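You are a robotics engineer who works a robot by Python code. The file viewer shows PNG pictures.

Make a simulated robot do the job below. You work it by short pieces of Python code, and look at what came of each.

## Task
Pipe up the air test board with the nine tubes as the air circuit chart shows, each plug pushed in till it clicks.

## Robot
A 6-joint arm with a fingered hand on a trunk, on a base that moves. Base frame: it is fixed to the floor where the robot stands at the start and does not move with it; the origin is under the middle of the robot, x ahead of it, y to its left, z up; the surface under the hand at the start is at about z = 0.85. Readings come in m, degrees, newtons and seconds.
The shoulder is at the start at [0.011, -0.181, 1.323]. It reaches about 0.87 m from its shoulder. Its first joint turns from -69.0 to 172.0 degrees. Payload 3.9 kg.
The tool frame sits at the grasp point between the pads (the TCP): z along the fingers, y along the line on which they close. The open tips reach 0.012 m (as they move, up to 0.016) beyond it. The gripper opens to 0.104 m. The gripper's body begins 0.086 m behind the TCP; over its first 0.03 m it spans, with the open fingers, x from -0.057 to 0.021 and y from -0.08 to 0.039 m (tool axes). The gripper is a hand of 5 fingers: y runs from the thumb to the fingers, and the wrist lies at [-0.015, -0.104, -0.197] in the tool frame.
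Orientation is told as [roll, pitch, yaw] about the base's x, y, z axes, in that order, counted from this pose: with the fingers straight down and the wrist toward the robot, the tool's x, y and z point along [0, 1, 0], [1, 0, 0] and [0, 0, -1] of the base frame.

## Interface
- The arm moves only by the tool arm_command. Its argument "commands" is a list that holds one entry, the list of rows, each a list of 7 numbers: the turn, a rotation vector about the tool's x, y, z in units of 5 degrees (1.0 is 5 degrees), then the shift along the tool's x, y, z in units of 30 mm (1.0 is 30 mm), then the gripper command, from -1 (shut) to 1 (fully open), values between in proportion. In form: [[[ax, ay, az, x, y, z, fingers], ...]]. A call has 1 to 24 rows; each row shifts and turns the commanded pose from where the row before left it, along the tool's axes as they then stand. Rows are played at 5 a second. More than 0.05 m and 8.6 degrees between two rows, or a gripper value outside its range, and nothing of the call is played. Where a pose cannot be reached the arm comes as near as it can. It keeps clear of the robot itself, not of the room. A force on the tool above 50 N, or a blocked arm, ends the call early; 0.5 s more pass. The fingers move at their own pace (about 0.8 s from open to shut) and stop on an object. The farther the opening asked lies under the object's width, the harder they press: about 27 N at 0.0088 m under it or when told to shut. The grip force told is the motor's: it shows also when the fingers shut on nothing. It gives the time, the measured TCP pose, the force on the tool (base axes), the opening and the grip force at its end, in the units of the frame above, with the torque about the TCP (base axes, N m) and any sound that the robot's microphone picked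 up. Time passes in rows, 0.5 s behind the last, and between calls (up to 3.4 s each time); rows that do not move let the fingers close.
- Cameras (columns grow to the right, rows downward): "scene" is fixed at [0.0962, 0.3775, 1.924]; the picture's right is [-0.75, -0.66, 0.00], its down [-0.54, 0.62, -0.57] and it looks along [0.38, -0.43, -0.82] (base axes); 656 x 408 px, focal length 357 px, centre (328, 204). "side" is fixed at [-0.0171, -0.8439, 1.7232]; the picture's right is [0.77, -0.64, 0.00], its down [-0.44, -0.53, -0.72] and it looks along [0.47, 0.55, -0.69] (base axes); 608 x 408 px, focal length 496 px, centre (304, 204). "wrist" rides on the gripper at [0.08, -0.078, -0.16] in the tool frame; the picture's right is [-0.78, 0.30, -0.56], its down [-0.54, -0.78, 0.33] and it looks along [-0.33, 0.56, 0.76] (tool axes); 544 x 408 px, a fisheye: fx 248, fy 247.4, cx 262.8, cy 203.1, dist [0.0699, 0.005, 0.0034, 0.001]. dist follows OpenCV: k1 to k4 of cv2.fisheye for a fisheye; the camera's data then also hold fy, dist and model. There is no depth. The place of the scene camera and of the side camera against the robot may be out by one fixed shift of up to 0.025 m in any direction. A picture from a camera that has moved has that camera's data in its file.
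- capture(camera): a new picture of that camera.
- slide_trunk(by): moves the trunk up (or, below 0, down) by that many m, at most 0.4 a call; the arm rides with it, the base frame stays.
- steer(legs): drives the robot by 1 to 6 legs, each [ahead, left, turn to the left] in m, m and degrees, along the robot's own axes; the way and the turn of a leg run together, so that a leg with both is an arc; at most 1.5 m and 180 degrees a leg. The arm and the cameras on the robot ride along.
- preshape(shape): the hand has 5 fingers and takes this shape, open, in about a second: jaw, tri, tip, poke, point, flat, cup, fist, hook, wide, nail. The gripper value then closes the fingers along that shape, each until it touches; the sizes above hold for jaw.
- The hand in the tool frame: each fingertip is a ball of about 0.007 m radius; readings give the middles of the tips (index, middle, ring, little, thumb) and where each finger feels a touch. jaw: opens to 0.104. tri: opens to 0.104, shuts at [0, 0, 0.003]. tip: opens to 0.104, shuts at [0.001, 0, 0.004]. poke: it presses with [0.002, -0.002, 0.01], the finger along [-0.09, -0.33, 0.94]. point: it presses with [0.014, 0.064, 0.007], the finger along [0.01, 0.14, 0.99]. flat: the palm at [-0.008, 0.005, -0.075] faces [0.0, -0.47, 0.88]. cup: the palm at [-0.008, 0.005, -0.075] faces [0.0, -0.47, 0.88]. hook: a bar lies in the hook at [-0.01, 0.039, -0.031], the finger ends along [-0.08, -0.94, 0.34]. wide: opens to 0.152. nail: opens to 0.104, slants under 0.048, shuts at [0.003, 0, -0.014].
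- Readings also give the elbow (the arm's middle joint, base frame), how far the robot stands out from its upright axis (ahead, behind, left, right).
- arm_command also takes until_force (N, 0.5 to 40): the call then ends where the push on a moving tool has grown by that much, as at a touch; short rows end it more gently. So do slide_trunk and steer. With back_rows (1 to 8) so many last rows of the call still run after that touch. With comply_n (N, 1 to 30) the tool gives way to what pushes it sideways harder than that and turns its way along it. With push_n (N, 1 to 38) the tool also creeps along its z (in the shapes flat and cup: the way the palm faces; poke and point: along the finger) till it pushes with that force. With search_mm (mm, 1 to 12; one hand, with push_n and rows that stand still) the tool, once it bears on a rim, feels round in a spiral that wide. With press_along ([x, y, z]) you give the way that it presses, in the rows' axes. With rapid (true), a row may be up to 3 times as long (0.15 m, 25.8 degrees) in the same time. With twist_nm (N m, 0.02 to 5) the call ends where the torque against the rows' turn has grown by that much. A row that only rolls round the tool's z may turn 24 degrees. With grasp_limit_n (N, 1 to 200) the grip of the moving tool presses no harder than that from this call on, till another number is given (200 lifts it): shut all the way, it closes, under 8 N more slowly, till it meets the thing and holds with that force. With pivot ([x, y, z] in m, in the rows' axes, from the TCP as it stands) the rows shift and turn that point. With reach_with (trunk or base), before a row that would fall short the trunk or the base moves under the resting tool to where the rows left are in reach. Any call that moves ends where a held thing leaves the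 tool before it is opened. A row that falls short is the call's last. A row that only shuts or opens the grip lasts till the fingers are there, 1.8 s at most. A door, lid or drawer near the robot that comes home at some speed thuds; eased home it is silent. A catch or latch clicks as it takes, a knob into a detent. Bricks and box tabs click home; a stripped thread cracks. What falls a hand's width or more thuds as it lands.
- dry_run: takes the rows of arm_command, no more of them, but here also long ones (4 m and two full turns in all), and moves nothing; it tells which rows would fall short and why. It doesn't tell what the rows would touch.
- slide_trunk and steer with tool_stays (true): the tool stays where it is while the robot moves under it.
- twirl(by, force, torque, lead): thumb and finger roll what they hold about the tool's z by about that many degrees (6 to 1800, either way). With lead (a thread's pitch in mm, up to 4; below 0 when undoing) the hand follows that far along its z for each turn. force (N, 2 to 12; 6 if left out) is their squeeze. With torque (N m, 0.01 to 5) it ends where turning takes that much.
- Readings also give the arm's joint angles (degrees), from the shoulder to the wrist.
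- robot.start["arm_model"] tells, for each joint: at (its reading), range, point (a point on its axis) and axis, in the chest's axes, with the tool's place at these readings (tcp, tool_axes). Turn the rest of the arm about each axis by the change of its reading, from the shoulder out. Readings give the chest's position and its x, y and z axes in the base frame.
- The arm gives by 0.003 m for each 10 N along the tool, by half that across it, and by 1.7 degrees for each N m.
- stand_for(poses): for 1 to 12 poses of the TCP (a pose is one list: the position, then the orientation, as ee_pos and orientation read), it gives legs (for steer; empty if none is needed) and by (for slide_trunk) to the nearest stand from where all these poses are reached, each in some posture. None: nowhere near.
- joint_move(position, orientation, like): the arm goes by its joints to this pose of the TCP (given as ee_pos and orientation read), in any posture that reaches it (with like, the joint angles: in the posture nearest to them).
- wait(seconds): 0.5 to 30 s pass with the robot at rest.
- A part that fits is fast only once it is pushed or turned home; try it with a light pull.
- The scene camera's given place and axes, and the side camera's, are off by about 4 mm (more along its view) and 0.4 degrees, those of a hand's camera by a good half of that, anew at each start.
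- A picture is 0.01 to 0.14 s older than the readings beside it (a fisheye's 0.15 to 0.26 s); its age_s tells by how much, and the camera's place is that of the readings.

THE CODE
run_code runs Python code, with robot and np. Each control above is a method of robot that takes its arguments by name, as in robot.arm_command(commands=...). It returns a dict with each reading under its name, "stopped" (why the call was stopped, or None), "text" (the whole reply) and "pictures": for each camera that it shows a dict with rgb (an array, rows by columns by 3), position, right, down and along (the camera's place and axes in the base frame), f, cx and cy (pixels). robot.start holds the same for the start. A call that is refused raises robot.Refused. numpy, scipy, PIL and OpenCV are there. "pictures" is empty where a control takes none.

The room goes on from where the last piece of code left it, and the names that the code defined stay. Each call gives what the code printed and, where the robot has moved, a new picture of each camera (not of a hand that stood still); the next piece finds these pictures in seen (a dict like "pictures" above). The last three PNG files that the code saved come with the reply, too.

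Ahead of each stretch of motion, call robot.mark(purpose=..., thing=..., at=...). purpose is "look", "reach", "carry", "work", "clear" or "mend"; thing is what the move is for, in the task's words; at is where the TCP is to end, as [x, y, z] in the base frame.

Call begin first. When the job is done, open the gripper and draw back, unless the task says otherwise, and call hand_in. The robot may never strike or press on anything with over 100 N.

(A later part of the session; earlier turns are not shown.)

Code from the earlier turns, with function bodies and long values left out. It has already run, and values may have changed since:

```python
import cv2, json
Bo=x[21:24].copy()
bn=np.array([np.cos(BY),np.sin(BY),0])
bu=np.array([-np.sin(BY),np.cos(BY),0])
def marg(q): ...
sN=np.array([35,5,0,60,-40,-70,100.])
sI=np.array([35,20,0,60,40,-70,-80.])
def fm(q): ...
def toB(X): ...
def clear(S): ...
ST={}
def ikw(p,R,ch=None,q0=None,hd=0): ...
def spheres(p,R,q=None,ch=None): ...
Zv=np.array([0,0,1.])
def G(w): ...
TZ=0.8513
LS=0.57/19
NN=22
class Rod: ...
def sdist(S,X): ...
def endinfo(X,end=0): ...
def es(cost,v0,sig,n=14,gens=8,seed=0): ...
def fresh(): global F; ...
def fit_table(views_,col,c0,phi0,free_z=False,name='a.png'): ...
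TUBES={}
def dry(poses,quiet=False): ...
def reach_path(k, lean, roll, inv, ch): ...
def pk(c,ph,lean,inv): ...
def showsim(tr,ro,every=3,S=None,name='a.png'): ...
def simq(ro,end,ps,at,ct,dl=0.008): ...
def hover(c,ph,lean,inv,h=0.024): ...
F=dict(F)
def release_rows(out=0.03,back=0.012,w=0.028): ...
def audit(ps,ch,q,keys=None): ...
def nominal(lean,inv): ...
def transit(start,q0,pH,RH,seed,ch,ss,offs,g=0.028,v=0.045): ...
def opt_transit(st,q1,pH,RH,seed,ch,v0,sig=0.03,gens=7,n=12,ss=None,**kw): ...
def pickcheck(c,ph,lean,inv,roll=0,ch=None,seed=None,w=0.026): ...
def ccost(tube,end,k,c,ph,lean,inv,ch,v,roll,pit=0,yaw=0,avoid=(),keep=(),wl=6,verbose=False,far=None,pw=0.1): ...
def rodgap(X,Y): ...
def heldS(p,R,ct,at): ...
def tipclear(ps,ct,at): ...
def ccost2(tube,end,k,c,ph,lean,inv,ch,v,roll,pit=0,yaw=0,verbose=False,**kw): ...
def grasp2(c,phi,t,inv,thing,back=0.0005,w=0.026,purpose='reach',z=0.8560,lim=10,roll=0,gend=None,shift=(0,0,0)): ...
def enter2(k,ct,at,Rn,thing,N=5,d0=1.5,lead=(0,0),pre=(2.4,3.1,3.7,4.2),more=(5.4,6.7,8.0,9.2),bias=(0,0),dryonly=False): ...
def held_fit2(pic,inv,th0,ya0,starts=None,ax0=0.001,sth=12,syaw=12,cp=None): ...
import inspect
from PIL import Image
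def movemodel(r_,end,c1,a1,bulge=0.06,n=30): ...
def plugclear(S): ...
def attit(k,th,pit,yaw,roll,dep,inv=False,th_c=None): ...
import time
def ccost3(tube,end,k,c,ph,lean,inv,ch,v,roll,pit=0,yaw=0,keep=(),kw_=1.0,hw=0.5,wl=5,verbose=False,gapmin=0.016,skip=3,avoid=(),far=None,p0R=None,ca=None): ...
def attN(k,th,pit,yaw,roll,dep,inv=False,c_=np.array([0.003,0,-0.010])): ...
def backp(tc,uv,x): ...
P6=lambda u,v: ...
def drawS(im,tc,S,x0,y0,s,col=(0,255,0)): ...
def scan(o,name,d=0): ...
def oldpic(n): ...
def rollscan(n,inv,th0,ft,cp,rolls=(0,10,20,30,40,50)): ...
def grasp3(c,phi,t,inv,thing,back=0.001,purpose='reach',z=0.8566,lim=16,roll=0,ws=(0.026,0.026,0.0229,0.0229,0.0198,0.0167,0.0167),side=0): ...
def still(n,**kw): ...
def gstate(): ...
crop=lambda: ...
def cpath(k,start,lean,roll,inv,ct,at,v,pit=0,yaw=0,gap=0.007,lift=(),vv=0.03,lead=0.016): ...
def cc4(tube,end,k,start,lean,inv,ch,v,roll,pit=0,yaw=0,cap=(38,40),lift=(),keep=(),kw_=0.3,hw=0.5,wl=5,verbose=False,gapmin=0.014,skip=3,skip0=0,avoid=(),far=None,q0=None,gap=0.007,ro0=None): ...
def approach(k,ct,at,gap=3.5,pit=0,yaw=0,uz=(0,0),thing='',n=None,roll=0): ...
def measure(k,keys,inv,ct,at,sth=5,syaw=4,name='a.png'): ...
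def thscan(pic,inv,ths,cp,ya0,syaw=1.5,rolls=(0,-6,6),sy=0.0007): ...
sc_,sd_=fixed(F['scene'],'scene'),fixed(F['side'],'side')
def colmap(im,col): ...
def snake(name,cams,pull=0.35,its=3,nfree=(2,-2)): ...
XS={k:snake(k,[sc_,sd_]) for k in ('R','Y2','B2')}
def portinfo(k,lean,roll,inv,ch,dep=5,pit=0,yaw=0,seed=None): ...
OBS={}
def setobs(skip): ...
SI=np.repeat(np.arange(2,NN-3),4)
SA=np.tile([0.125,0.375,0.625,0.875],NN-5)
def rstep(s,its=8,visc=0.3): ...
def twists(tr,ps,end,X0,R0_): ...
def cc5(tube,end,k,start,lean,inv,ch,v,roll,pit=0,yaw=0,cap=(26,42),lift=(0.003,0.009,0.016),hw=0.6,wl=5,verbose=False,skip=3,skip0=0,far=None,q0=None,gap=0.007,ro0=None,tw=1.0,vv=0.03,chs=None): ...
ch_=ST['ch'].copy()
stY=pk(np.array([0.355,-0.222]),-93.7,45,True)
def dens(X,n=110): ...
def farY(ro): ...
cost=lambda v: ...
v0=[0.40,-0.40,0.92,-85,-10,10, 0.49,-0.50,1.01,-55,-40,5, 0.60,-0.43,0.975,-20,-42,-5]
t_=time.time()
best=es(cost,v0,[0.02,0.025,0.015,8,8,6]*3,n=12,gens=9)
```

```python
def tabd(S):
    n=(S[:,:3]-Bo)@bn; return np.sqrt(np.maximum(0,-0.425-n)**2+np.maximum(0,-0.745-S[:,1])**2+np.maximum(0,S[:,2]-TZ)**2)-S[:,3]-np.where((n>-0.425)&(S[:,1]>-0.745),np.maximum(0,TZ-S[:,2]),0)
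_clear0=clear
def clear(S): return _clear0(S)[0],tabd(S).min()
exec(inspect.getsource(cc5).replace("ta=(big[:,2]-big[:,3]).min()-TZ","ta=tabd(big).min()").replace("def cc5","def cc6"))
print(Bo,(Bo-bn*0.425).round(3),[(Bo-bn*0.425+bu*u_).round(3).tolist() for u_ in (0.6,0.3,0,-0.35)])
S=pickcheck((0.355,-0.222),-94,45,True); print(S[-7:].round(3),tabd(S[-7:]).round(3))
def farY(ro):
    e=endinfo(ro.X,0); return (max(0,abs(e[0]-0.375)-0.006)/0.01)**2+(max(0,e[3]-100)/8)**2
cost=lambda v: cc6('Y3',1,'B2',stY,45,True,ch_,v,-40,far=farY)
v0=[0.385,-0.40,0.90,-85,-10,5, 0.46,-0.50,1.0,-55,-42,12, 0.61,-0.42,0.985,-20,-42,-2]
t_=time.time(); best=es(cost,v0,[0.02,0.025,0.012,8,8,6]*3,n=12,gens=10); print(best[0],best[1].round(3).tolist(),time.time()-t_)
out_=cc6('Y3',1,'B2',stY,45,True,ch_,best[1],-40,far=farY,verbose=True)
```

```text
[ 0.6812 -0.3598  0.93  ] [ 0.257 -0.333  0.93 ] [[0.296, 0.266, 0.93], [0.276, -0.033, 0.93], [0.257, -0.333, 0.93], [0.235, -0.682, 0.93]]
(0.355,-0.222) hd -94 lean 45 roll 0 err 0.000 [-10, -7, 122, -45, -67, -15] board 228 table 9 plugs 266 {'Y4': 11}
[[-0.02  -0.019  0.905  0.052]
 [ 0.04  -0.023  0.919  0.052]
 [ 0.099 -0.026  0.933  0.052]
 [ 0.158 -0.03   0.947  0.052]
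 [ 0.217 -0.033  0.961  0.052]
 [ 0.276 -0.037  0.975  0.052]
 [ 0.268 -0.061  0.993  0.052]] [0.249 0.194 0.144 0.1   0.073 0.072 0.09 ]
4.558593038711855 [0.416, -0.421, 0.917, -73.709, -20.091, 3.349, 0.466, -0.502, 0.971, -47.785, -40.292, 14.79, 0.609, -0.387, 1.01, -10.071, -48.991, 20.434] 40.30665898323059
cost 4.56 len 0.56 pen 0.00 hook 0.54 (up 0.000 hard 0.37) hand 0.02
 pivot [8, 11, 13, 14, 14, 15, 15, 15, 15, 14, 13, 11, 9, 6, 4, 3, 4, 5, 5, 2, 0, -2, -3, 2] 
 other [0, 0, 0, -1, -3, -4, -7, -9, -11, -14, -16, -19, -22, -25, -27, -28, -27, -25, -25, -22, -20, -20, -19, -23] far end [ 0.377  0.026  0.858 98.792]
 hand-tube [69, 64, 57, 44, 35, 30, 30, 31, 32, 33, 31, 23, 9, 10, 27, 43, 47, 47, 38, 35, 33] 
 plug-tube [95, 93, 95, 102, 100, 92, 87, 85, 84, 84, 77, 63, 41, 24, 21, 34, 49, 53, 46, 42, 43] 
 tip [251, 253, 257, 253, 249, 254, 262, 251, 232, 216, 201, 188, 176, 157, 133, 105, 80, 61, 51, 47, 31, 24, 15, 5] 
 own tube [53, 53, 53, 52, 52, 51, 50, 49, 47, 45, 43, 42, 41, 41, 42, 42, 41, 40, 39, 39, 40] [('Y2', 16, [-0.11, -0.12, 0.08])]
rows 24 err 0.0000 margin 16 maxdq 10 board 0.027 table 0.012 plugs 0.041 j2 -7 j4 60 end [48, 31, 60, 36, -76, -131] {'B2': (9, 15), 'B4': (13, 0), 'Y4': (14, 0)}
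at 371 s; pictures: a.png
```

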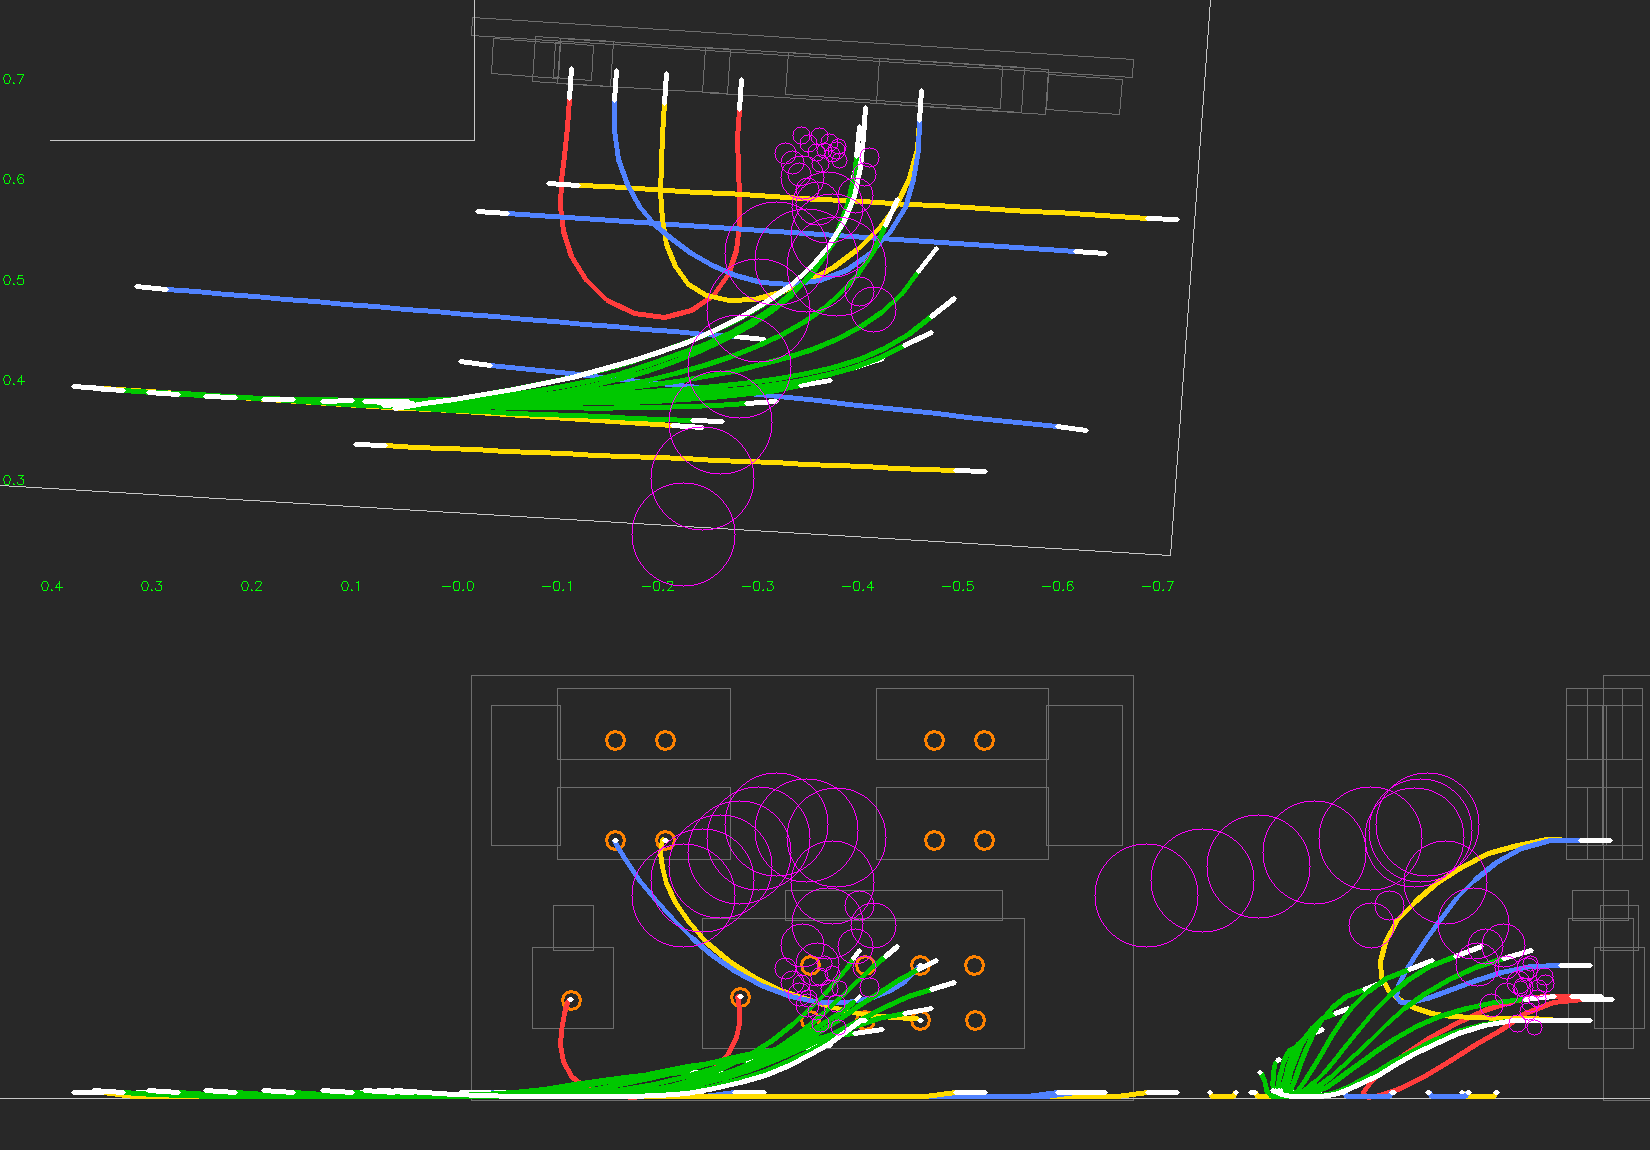

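```python
cY,phY=fit_table([sc_,sd_],'y',(0.355,-0.222),-93.7,name='b.png')
rel_,off=release_rows(0.03,0.012,w=0.026); pH,RH=hover(cY,phY,45,True)
qr=audit(rel_,ST['ch'],ST['q'])
vT,ssT=opt_transit(rel_[-1][:2],qr,pH,RH,sI,ST['ch'],[-0.04,0,0.05,-0.02,0,0.03],sig=0.025,gens=7)
psT=rel_+transit(rel_[-1][:2],qr,pH,RH,sI,ST['ch'],ssT,np.reshape(vT,(-1,3)),g=0.026)
print(len(psT),dry(psT)); q=ST['q'].copy()
for p,R,g in psT[::2]:
    q,e=ikw(p,R,None,q); S=spheres(p,R,q); print(p.round(3),fm(q),{k:int(sdist(S,TUBES[k].X)*1000) for k in ('Y2','B2','R')})
```

```text
plug [ 0.3554 -0.2207  0.8588] heading -92.5 [0.4 1.3 1.2]
rows 4 err 0.0000 margin 10 maxdq 2 board 0.039 table 0.162 plugs 0.013 j2 -5 j4 78 end [59, -5, 81, -37, -105, 91] {'Y2': (15, 0), 'B2': (8, 0)}
cost 24.51 [-0.053, 0.021, 0.027, -0.037, -0.068, 0.001]
rows 17 err 0.0000 margin 10 maxdq 9 board 0.066 table 0.034 plugs 0.040 j2 -8 j4 86 end [-9, -8, 126, -43, -70, -20] {'Y2': (8, 7), 'B2': (10, 2)}
[[0.624, -0.163, 1.125], [0.535, -0.165, 1.052], [0.461, -0.214, 0.977], [0.397, -0.24, 0.927], [0.355, -0.219, 0.886]]
would fall short: row 19, 20, 21 (row 19: the arm would meet the robot's body; short by 0.017 m and 7.0 degrees; another posture of the arm reaches the last pose; with reach_with the robot looks for a place from which the rows are in reach)
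21 False
[ 0.653 -0.162  1.109] [57, -5, 78, -37, -101, 94] {'Y2': 15, 'B2': 8, 'R': 168}
[ 0.646 -0.164  1.125] [58, -5, 80, -37, -103, 92] {'Y2': 22, 'B2': 21, 'R': 185}
[ 0.624 -0.163  1.125] [56, -6, 86, -38, -105, 84] {'Y2': 26, 'B2': 25, 'R': 189}
[ 0.578 -0.159  1.089] [47, -7, 97, -41, -105, 66] {'Y2': 19, 'B2': 10, 'R': 170}
[ 0.535 -0.165  1.052] [38, -8, 107, -42, -103, 50] {'Y2': 16, 'B2': 16, 'R': 158}
[ 0.495 -0.183  1.015] [29, -5, 114, -39, -100, 35] {'Y2': 10, 'B2': 29, 'R': 134}
[ 0.461 -0.214  0.977] [19, 1, 119, -33, -96, 24] {'Y2': 9, 'B2': 35, 'R': 101}
[ 0.428 -0.237  0.946] [10, 5, 123, -30, -91, 14] {'Y2': 29, 'B2': 53, 'R': 79}
[ 0.397 -0.24   0.927] [3, 4, 126, -32, -86, 0] {'Y2': 57, 'B2': 84, 'R': 77}
[ 0.369 -0.226  0.915] [-3, -5, 129, -40, -79, -17] {'Y2': 90, 'B2': 116, 'R': 86}
[ 0.355 -0.219  0.886] [-9, -8, 126, -43, -70, -20] {'Y2': 109, 'B2': 134, 'R': 80}
at 371 s; pictures: scene, wrist, side, b.png
```

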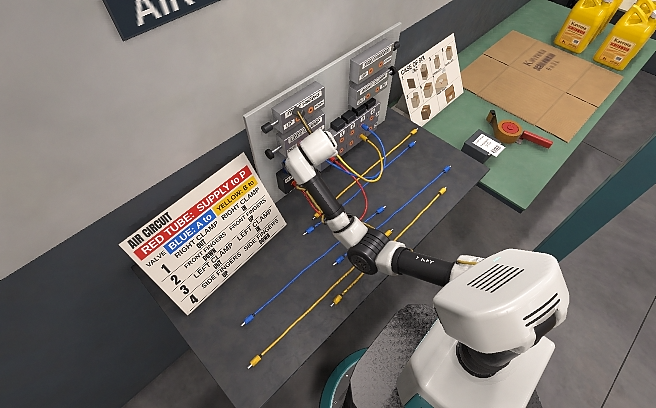

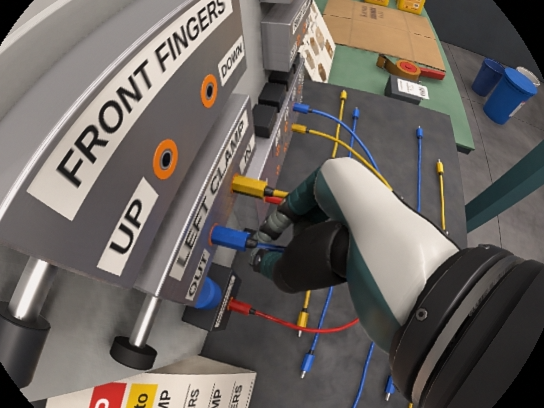

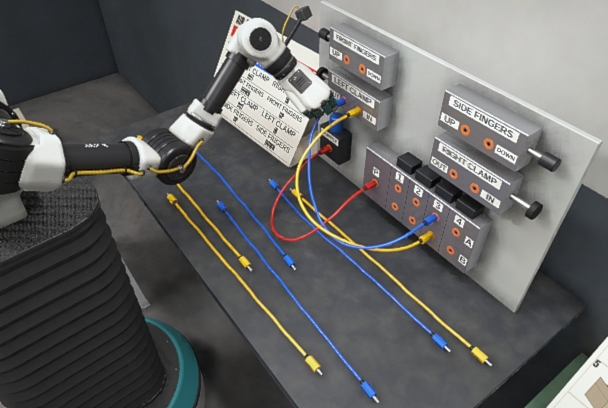

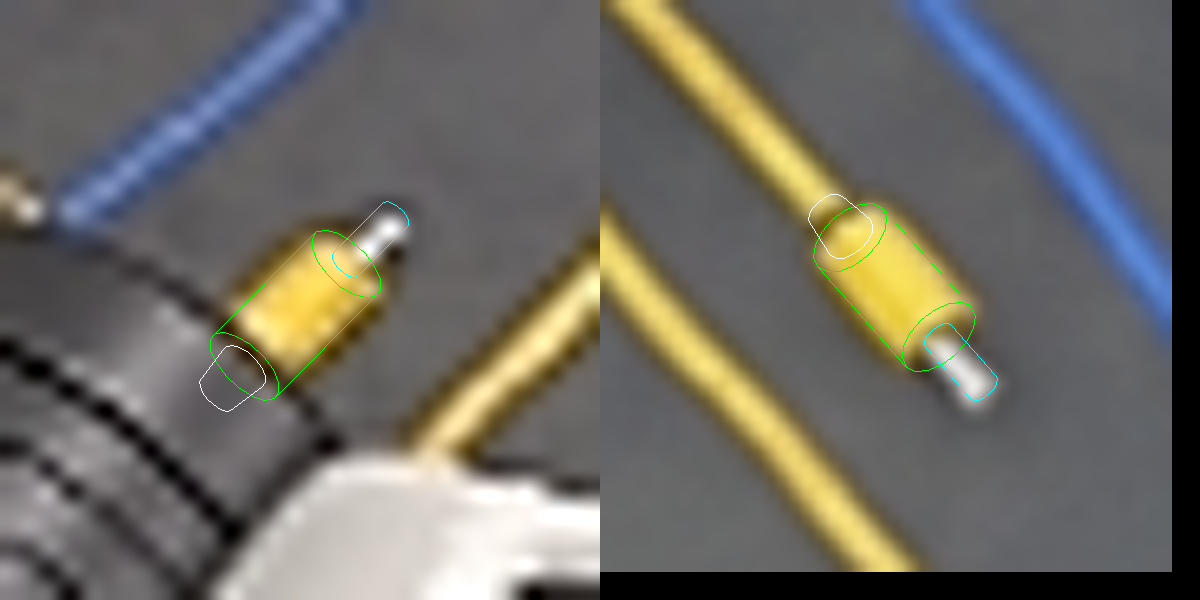

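```python
import inspect
import linecache
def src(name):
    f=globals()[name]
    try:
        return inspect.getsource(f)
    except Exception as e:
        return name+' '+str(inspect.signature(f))
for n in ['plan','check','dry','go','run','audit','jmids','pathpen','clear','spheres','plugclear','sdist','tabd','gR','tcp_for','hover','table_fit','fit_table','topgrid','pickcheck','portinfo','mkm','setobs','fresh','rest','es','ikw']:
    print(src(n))
```

```text
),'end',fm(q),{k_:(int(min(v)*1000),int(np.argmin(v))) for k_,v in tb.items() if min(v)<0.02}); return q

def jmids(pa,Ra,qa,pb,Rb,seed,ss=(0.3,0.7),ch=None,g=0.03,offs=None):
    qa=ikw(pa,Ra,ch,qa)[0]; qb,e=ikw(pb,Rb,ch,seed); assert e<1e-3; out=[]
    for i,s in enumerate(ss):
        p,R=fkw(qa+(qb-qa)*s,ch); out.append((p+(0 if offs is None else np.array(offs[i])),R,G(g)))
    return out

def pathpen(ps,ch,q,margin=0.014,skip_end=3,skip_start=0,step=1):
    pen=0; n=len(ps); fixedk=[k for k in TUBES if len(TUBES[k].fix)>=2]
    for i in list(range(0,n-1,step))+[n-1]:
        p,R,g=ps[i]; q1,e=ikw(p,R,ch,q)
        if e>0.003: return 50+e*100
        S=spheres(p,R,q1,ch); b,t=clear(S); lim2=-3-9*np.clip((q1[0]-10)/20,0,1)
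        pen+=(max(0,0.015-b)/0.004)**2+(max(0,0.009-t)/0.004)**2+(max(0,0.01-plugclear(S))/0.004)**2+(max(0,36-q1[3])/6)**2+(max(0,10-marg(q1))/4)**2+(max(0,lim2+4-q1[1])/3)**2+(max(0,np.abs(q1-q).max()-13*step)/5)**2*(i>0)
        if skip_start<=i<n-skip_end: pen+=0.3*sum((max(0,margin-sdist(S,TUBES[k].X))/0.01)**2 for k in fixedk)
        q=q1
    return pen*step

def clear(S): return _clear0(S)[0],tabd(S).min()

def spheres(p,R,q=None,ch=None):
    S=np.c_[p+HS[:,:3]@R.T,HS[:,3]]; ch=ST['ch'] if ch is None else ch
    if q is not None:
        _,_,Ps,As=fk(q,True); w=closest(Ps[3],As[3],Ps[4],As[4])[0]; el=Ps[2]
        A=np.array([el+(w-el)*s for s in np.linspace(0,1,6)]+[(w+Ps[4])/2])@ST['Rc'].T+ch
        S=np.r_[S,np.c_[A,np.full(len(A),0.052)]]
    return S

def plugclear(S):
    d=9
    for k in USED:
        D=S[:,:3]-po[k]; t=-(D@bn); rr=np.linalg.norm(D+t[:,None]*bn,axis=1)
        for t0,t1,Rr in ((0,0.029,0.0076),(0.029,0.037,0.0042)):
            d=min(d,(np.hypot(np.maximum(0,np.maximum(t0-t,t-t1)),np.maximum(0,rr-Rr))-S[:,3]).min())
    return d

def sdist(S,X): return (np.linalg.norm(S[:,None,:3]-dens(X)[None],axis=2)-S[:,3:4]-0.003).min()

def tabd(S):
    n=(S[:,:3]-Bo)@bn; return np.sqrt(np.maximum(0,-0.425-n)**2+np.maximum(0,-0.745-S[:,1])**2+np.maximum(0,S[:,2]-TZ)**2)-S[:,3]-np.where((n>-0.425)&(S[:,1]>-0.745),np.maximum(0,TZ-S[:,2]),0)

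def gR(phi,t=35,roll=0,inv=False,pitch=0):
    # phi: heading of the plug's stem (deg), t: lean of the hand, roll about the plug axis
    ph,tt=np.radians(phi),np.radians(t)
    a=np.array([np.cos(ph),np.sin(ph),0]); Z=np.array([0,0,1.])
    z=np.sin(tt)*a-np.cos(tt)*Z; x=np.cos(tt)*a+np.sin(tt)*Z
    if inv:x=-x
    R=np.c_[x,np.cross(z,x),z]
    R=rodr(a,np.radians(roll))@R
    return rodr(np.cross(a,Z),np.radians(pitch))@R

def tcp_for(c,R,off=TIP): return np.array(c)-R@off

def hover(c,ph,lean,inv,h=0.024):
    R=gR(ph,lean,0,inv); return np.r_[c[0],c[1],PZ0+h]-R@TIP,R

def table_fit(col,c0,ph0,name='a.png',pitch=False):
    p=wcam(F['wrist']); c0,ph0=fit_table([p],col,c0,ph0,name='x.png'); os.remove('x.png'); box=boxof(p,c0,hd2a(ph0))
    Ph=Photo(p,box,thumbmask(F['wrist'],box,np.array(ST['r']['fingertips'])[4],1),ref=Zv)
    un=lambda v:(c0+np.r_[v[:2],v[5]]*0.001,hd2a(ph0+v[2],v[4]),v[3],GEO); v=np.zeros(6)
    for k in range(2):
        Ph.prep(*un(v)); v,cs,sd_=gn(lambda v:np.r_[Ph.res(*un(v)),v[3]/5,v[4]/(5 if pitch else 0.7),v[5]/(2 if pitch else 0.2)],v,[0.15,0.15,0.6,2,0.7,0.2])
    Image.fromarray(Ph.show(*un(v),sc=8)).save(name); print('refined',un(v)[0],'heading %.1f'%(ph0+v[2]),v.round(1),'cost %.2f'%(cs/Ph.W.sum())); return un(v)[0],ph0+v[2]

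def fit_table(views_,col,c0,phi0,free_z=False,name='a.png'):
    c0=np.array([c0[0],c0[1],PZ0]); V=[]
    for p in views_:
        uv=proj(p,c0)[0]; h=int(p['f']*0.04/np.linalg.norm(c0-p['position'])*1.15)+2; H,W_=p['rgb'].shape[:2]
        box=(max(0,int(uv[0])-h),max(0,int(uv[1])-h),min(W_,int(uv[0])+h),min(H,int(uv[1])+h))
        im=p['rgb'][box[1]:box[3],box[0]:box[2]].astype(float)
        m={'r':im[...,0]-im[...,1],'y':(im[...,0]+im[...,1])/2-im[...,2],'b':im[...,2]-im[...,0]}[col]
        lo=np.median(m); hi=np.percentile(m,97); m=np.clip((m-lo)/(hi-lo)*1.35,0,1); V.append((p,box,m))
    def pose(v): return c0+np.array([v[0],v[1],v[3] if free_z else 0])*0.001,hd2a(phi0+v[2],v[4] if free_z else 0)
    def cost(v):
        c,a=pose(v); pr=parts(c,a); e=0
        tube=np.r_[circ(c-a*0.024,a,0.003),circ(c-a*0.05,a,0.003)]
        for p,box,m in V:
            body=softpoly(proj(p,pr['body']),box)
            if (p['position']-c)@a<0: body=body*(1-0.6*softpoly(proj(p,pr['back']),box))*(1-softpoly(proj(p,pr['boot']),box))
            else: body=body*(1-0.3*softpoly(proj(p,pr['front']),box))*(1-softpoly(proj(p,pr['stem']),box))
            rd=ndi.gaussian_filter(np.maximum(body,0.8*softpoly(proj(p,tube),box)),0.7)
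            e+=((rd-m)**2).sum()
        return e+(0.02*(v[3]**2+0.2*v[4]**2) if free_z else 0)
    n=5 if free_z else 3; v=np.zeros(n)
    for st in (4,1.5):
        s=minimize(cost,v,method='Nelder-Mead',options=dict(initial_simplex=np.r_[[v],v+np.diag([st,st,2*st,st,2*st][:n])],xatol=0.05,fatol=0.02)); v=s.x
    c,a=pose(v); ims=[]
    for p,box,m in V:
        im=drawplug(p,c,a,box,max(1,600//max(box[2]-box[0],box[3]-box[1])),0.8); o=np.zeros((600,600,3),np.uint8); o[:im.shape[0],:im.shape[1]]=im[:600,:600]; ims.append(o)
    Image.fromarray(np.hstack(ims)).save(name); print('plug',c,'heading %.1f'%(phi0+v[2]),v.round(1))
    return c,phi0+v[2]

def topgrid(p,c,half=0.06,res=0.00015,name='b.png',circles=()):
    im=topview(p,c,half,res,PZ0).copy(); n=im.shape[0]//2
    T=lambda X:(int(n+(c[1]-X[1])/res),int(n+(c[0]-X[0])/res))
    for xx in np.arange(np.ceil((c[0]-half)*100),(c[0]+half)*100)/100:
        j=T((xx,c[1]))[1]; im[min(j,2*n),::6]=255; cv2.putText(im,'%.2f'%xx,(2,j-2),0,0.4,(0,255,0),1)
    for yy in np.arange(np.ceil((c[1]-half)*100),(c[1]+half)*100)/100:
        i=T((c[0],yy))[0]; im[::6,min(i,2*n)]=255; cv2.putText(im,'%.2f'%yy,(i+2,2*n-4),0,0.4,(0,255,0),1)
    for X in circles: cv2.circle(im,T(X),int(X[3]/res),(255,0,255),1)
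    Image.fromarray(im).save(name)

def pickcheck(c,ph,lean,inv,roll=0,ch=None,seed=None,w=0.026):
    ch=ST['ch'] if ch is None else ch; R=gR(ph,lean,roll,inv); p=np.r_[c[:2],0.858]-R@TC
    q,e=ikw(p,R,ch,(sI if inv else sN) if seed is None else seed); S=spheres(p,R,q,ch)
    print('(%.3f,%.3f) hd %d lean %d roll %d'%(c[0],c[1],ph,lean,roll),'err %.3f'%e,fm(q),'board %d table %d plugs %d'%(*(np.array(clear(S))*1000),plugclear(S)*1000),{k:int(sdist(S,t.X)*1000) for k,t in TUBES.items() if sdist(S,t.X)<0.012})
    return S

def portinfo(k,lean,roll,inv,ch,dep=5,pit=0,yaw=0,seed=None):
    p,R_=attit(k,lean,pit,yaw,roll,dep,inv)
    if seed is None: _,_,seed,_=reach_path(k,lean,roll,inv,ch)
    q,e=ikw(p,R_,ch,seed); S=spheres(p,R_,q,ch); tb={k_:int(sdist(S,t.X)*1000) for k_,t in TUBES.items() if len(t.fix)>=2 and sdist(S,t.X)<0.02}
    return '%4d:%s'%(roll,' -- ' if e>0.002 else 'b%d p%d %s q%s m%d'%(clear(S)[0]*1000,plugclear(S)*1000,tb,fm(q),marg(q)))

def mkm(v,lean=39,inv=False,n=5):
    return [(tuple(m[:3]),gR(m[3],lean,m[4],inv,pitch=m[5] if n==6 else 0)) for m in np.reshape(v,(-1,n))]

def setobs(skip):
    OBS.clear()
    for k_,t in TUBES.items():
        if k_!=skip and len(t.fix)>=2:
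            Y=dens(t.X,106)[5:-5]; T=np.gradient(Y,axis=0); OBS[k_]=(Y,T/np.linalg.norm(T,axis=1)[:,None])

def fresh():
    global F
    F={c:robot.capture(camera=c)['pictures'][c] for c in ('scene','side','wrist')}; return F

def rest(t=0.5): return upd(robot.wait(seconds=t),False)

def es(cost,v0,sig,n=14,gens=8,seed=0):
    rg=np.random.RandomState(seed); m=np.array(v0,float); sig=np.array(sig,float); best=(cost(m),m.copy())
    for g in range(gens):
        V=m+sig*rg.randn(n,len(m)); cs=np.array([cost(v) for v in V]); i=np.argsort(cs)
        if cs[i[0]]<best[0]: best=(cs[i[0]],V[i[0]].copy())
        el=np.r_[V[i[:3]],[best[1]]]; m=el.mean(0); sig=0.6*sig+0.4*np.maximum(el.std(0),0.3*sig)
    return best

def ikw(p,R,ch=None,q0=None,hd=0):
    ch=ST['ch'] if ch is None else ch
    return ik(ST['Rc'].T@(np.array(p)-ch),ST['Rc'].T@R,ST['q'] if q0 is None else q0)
at 371 s; pictures: none, as the robot has not moved
```

```python
ks=[k for k in linecache.cache if not k.endswith('.py')]
print(len(ks),ks[-3:])
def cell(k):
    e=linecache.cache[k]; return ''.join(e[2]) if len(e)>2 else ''
hits=[k for k in ks if 'def cc6' in cell(k)]; print(hits)
hits2=[k for k in ks if 'def cc5' in cell(k)]; print(hits2)
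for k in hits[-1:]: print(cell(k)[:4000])
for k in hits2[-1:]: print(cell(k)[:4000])
```

```text
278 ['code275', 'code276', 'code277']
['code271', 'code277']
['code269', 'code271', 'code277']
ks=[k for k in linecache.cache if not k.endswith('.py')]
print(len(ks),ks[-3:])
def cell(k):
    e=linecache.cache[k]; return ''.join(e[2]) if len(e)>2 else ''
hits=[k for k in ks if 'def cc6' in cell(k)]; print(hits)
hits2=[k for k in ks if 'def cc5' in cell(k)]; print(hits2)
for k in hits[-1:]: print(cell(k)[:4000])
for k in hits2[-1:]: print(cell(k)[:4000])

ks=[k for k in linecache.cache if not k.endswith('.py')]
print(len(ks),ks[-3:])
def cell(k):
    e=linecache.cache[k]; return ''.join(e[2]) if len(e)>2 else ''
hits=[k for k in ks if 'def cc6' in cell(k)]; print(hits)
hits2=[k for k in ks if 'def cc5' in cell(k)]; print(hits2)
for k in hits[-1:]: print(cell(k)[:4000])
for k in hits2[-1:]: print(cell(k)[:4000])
at 371 s; pictures: none, as the robot has not moved
```

```python
fresh()
Image.fromarray(cv2.resize(F['scene']['rgb'],None,fx=2.5,fy=2.5,interpolation=cv2.INTER_CUBIC)).save('a.png')
Image.fromarray(cv2.resize(F['side']['rgb'],None,fx=2.5,fy=2.5,interpolation=cv2.INTER_CUBIC)).save('b.png')
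Image.fromarray(cv2.resize(F['wrist']['rgb'],None,fx=2,fy=2,interpolation=cv2.INTER_CUBIC)).save('c.png')
print(ST['r']['text'])
```

```text
clock: 371.0
ee_pos: [0.6524, -0.1638, 1.1096]
orientation: [35.9, 8.8, -93.6]
wrist_force: [2.8, -0.4, -1.6]
mean force: [4.47, -2.78, -1.92]
moment: [-0.01, 0.07, -0.02]
grip_width: 0.0006
finger_force: 12.3
shape: tip
fingertips: [[0.0009, 0.0071, 0.0043], [-0.008, -0.0016, -0.0591], [-0.0249, -0.0034, -0.0659], [-0.0376, -0.0047, -0.0705], [-0.0008, -0.007, 0.002]]
touch: [[0.0029, 0.0034, 0.0016], -, -, -, [0.0038, -0.0021, 0.0012]]
joint angles: [57.2, -5.8, 0.0, 78.2, -37.5, -100.8, 93.9]
elbow: [0.3079, -0.0304, 1.0655]
trunk travel left (down, up): [-0.337, 0.12]
robot x, y, heading: [-0.0001, 0.1193, -0.3]
stands out: [0.667, 0.284, 0.284, 0.331]
chest position: [-0.0154, 0.1181, 1.2324]
chest axes: [[0.9991, -0.0048, -0.0423], [0.0049, 1.0, 0.002], [0.0423, -0.0022, 0.9991]]
stops so far: 1, the hardest at 84 N
stopped: the force on the tool passed its limit at 84 N (the readings are from after the stop); the commanded pose is now the measured one
at 371 s; pictures: a.png, b.png, c.png
```

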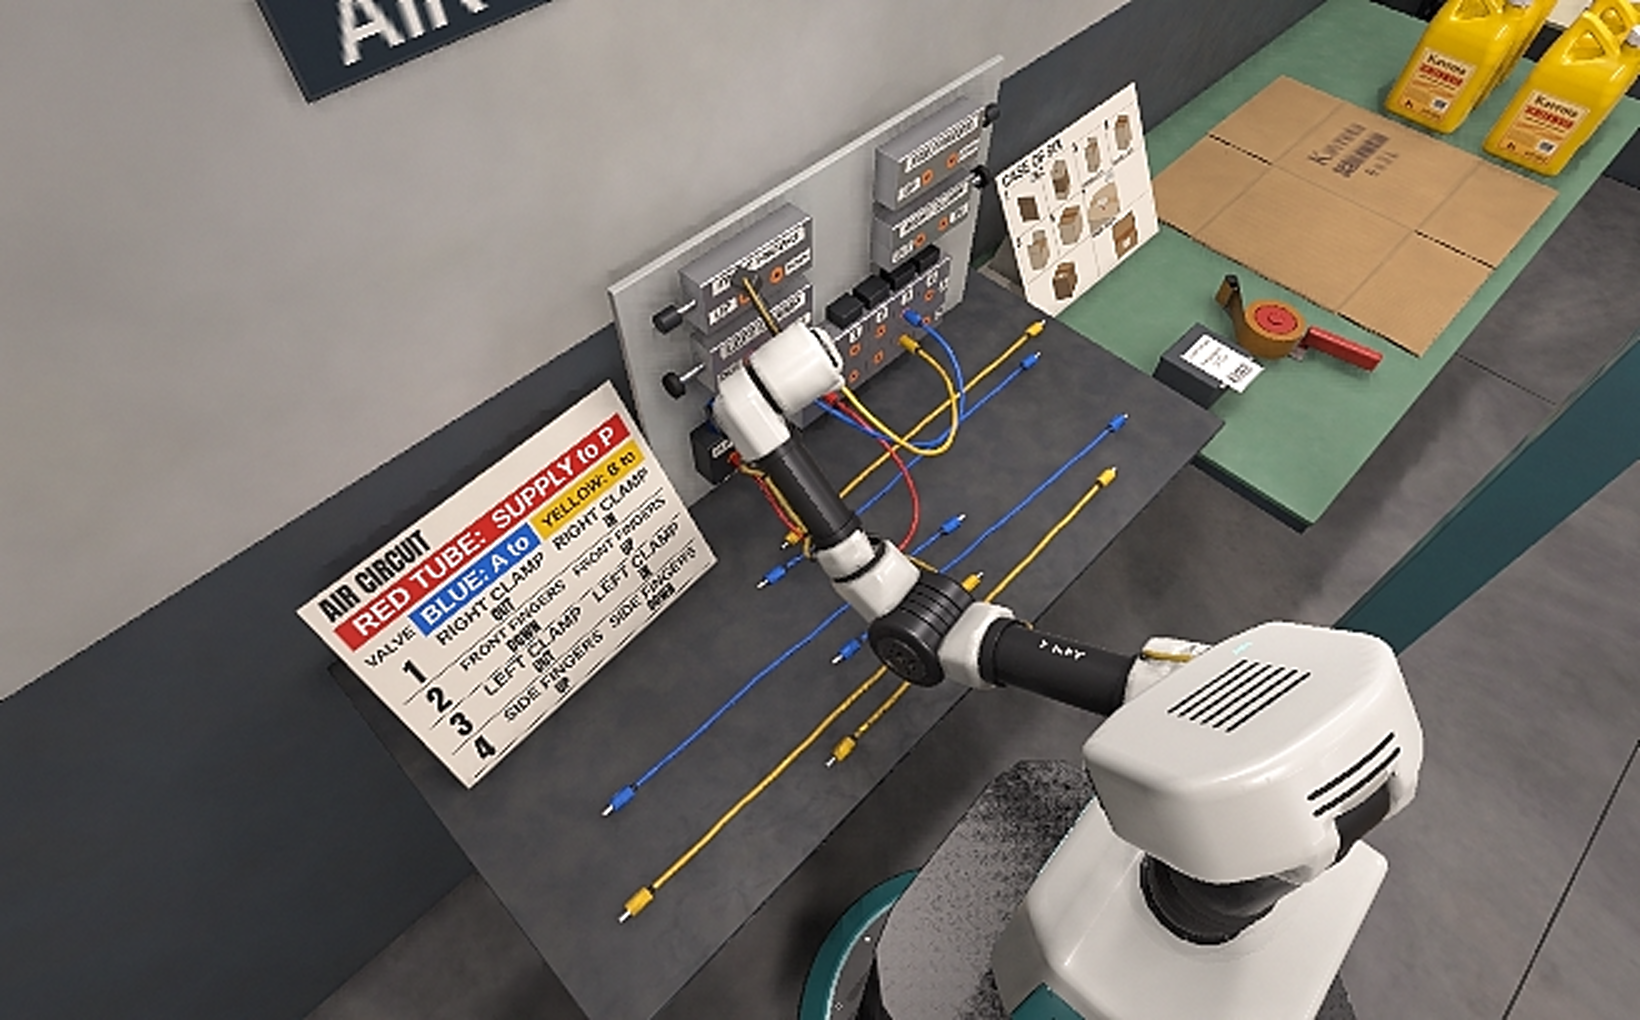

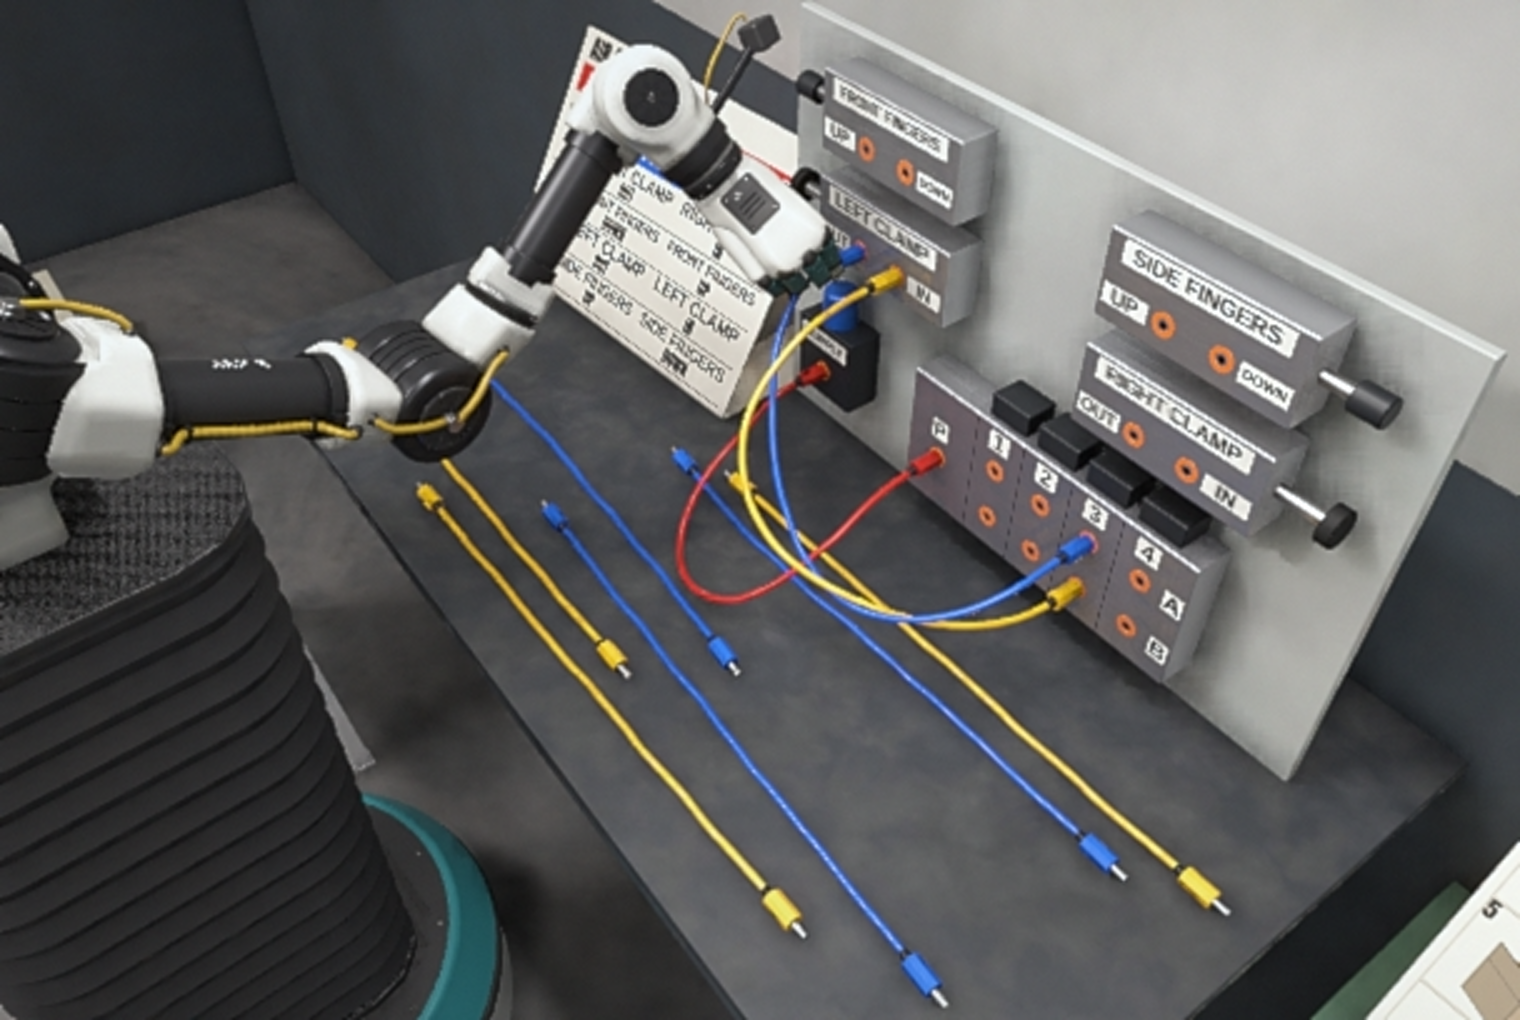

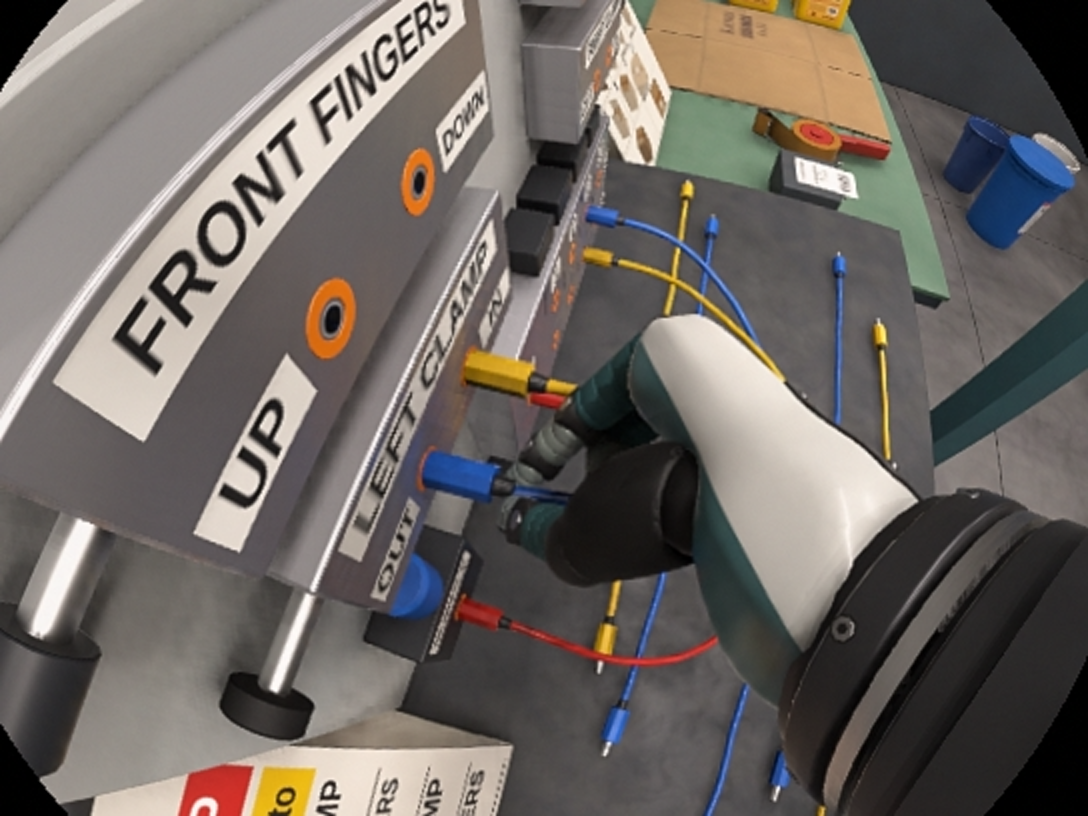

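```python
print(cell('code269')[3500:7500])
rel_,off=release_rows(0.03,0.012,w=0.026); qr=audit(rel_,ST['ch'],ST['q'])
def dryshift(c,ph,lean,inv,d,seed,h=0.0):
    pH,RH=hover(np.array(c)[:2]-np.array(d)[:2],ph,lean,inv,h=h)
    if len(d)>2: pH=pH-Zv*d[2]
    ps=rel_+transit(rel_[-1][:2],qr,pH,RH,seed,ST['ch'],(0.3,0.7),np.zeros((2,3)),g=0.026)
    q=ST['q'].copy()
    for p,R,g in ps: q,e=ikw(p,R,None,q)
    return dry(ps,True),fm(q)
for lean in (45,40):
  for d in [(0,0),(-0.02,0),(-0.04,0),(0,0.02),(0,0.04),(-0.02,0.02),(0,0,0.04),(0,0,0.08)]:
    print(lean,d,dryshift(cY,phY,lean,True,d,sI))
```

```text
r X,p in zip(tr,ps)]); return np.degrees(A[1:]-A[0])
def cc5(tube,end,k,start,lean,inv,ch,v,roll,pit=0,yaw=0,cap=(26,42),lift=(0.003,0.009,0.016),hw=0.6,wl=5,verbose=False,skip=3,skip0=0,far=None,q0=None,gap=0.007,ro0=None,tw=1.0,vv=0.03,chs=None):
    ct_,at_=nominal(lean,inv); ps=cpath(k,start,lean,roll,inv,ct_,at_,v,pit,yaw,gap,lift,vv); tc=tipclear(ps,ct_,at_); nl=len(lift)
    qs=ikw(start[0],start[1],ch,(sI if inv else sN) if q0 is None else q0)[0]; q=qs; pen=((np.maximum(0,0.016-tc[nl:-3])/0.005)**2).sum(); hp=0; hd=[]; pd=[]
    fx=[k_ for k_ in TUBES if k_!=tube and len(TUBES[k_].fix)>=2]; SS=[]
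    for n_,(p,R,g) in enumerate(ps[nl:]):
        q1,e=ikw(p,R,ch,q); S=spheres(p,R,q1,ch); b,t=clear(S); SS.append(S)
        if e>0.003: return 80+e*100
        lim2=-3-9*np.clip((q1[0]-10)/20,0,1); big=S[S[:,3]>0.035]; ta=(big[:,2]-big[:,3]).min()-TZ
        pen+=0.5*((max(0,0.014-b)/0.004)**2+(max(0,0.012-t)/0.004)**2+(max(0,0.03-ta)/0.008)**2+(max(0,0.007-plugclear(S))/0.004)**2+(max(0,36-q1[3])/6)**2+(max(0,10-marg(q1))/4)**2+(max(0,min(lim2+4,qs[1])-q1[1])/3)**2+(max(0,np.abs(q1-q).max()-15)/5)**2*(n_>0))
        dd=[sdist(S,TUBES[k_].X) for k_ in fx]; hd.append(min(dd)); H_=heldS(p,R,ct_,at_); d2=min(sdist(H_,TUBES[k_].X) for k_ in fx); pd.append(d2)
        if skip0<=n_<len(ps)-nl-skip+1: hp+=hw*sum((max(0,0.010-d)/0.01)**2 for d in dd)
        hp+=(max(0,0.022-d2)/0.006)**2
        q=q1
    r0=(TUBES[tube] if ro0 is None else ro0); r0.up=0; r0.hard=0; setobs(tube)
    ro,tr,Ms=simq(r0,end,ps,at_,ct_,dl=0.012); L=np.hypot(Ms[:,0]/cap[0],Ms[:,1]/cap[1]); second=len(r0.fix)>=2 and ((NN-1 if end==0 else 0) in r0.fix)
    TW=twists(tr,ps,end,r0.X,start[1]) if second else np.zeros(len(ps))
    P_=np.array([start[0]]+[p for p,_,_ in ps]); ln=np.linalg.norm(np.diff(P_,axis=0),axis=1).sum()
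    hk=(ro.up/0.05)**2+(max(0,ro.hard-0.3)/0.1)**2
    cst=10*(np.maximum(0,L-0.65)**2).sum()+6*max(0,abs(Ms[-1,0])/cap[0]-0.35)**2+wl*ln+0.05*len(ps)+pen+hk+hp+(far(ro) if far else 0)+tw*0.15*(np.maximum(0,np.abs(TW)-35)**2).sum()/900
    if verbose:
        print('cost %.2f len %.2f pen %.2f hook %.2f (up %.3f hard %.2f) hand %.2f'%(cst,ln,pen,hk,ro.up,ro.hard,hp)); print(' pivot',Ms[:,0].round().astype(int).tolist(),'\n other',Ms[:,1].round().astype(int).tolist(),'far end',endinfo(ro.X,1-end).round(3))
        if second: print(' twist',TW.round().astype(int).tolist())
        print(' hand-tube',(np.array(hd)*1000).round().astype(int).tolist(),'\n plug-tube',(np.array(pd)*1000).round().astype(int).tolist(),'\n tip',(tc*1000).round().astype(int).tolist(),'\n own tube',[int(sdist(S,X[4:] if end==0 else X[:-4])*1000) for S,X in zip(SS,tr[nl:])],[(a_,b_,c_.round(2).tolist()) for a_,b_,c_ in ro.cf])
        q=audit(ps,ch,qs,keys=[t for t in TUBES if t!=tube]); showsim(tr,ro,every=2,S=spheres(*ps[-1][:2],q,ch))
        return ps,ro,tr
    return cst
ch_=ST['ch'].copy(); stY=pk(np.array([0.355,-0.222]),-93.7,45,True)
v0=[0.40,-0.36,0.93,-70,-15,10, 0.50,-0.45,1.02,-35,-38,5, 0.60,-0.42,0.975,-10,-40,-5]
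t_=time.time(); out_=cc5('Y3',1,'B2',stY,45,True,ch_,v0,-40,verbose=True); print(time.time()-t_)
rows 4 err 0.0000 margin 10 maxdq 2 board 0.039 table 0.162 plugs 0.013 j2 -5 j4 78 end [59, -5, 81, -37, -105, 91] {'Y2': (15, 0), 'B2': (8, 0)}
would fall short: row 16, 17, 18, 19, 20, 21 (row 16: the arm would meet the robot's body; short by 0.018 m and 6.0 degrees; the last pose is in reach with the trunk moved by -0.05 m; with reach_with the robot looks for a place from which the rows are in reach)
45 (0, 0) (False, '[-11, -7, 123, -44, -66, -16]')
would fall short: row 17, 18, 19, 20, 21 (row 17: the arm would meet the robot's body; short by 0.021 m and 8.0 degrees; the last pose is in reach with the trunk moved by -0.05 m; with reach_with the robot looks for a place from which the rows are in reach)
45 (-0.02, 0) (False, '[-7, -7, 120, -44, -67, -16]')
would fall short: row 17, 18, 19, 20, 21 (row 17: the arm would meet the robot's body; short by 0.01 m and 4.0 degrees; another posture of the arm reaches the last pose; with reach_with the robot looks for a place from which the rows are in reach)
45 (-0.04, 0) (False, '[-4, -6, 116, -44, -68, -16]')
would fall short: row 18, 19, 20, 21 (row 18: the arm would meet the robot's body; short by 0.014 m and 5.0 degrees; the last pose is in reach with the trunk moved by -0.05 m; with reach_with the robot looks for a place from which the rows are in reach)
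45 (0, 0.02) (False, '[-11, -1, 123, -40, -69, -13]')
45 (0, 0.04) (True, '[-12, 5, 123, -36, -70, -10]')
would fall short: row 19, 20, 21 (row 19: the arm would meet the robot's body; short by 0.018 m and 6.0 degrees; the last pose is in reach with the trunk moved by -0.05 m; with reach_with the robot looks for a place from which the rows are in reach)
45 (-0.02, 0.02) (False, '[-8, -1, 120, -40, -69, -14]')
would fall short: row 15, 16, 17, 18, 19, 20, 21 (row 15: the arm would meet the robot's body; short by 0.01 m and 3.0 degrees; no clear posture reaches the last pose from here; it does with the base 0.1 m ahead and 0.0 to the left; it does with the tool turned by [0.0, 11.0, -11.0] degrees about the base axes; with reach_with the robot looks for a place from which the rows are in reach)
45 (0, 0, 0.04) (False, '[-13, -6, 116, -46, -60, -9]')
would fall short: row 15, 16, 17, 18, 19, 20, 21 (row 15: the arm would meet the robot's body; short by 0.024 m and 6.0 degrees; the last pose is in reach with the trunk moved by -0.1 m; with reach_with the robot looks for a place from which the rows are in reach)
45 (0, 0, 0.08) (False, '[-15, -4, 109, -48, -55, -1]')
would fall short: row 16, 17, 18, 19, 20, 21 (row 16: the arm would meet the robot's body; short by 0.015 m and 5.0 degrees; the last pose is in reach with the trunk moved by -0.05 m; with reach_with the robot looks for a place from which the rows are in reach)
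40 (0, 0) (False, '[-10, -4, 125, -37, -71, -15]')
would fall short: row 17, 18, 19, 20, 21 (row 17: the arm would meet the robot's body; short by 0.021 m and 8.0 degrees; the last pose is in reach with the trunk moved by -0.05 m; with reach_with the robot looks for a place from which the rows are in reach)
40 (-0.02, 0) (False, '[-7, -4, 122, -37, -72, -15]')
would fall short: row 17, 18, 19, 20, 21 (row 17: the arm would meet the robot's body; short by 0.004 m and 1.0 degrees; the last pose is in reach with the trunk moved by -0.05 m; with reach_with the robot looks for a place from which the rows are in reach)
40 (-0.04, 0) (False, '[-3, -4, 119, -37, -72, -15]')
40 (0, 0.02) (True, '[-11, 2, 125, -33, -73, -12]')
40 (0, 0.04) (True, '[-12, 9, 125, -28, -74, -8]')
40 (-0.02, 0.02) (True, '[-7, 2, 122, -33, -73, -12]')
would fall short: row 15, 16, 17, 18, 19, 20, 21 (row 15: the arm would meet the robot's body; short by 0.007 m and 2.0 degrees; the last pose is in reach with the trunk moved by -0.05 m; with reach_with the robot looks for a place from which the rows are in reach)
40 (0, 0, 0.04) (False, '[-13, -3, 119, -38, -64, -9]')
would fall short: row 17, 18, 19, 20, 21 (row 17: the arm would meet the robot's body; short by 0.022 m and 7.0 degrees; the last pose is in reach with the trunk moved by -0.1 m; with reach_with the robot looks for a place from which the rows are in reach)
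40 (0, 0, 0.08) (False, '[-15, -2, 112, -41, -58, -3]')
at 371 s; pictures: scene, wrist, side
```

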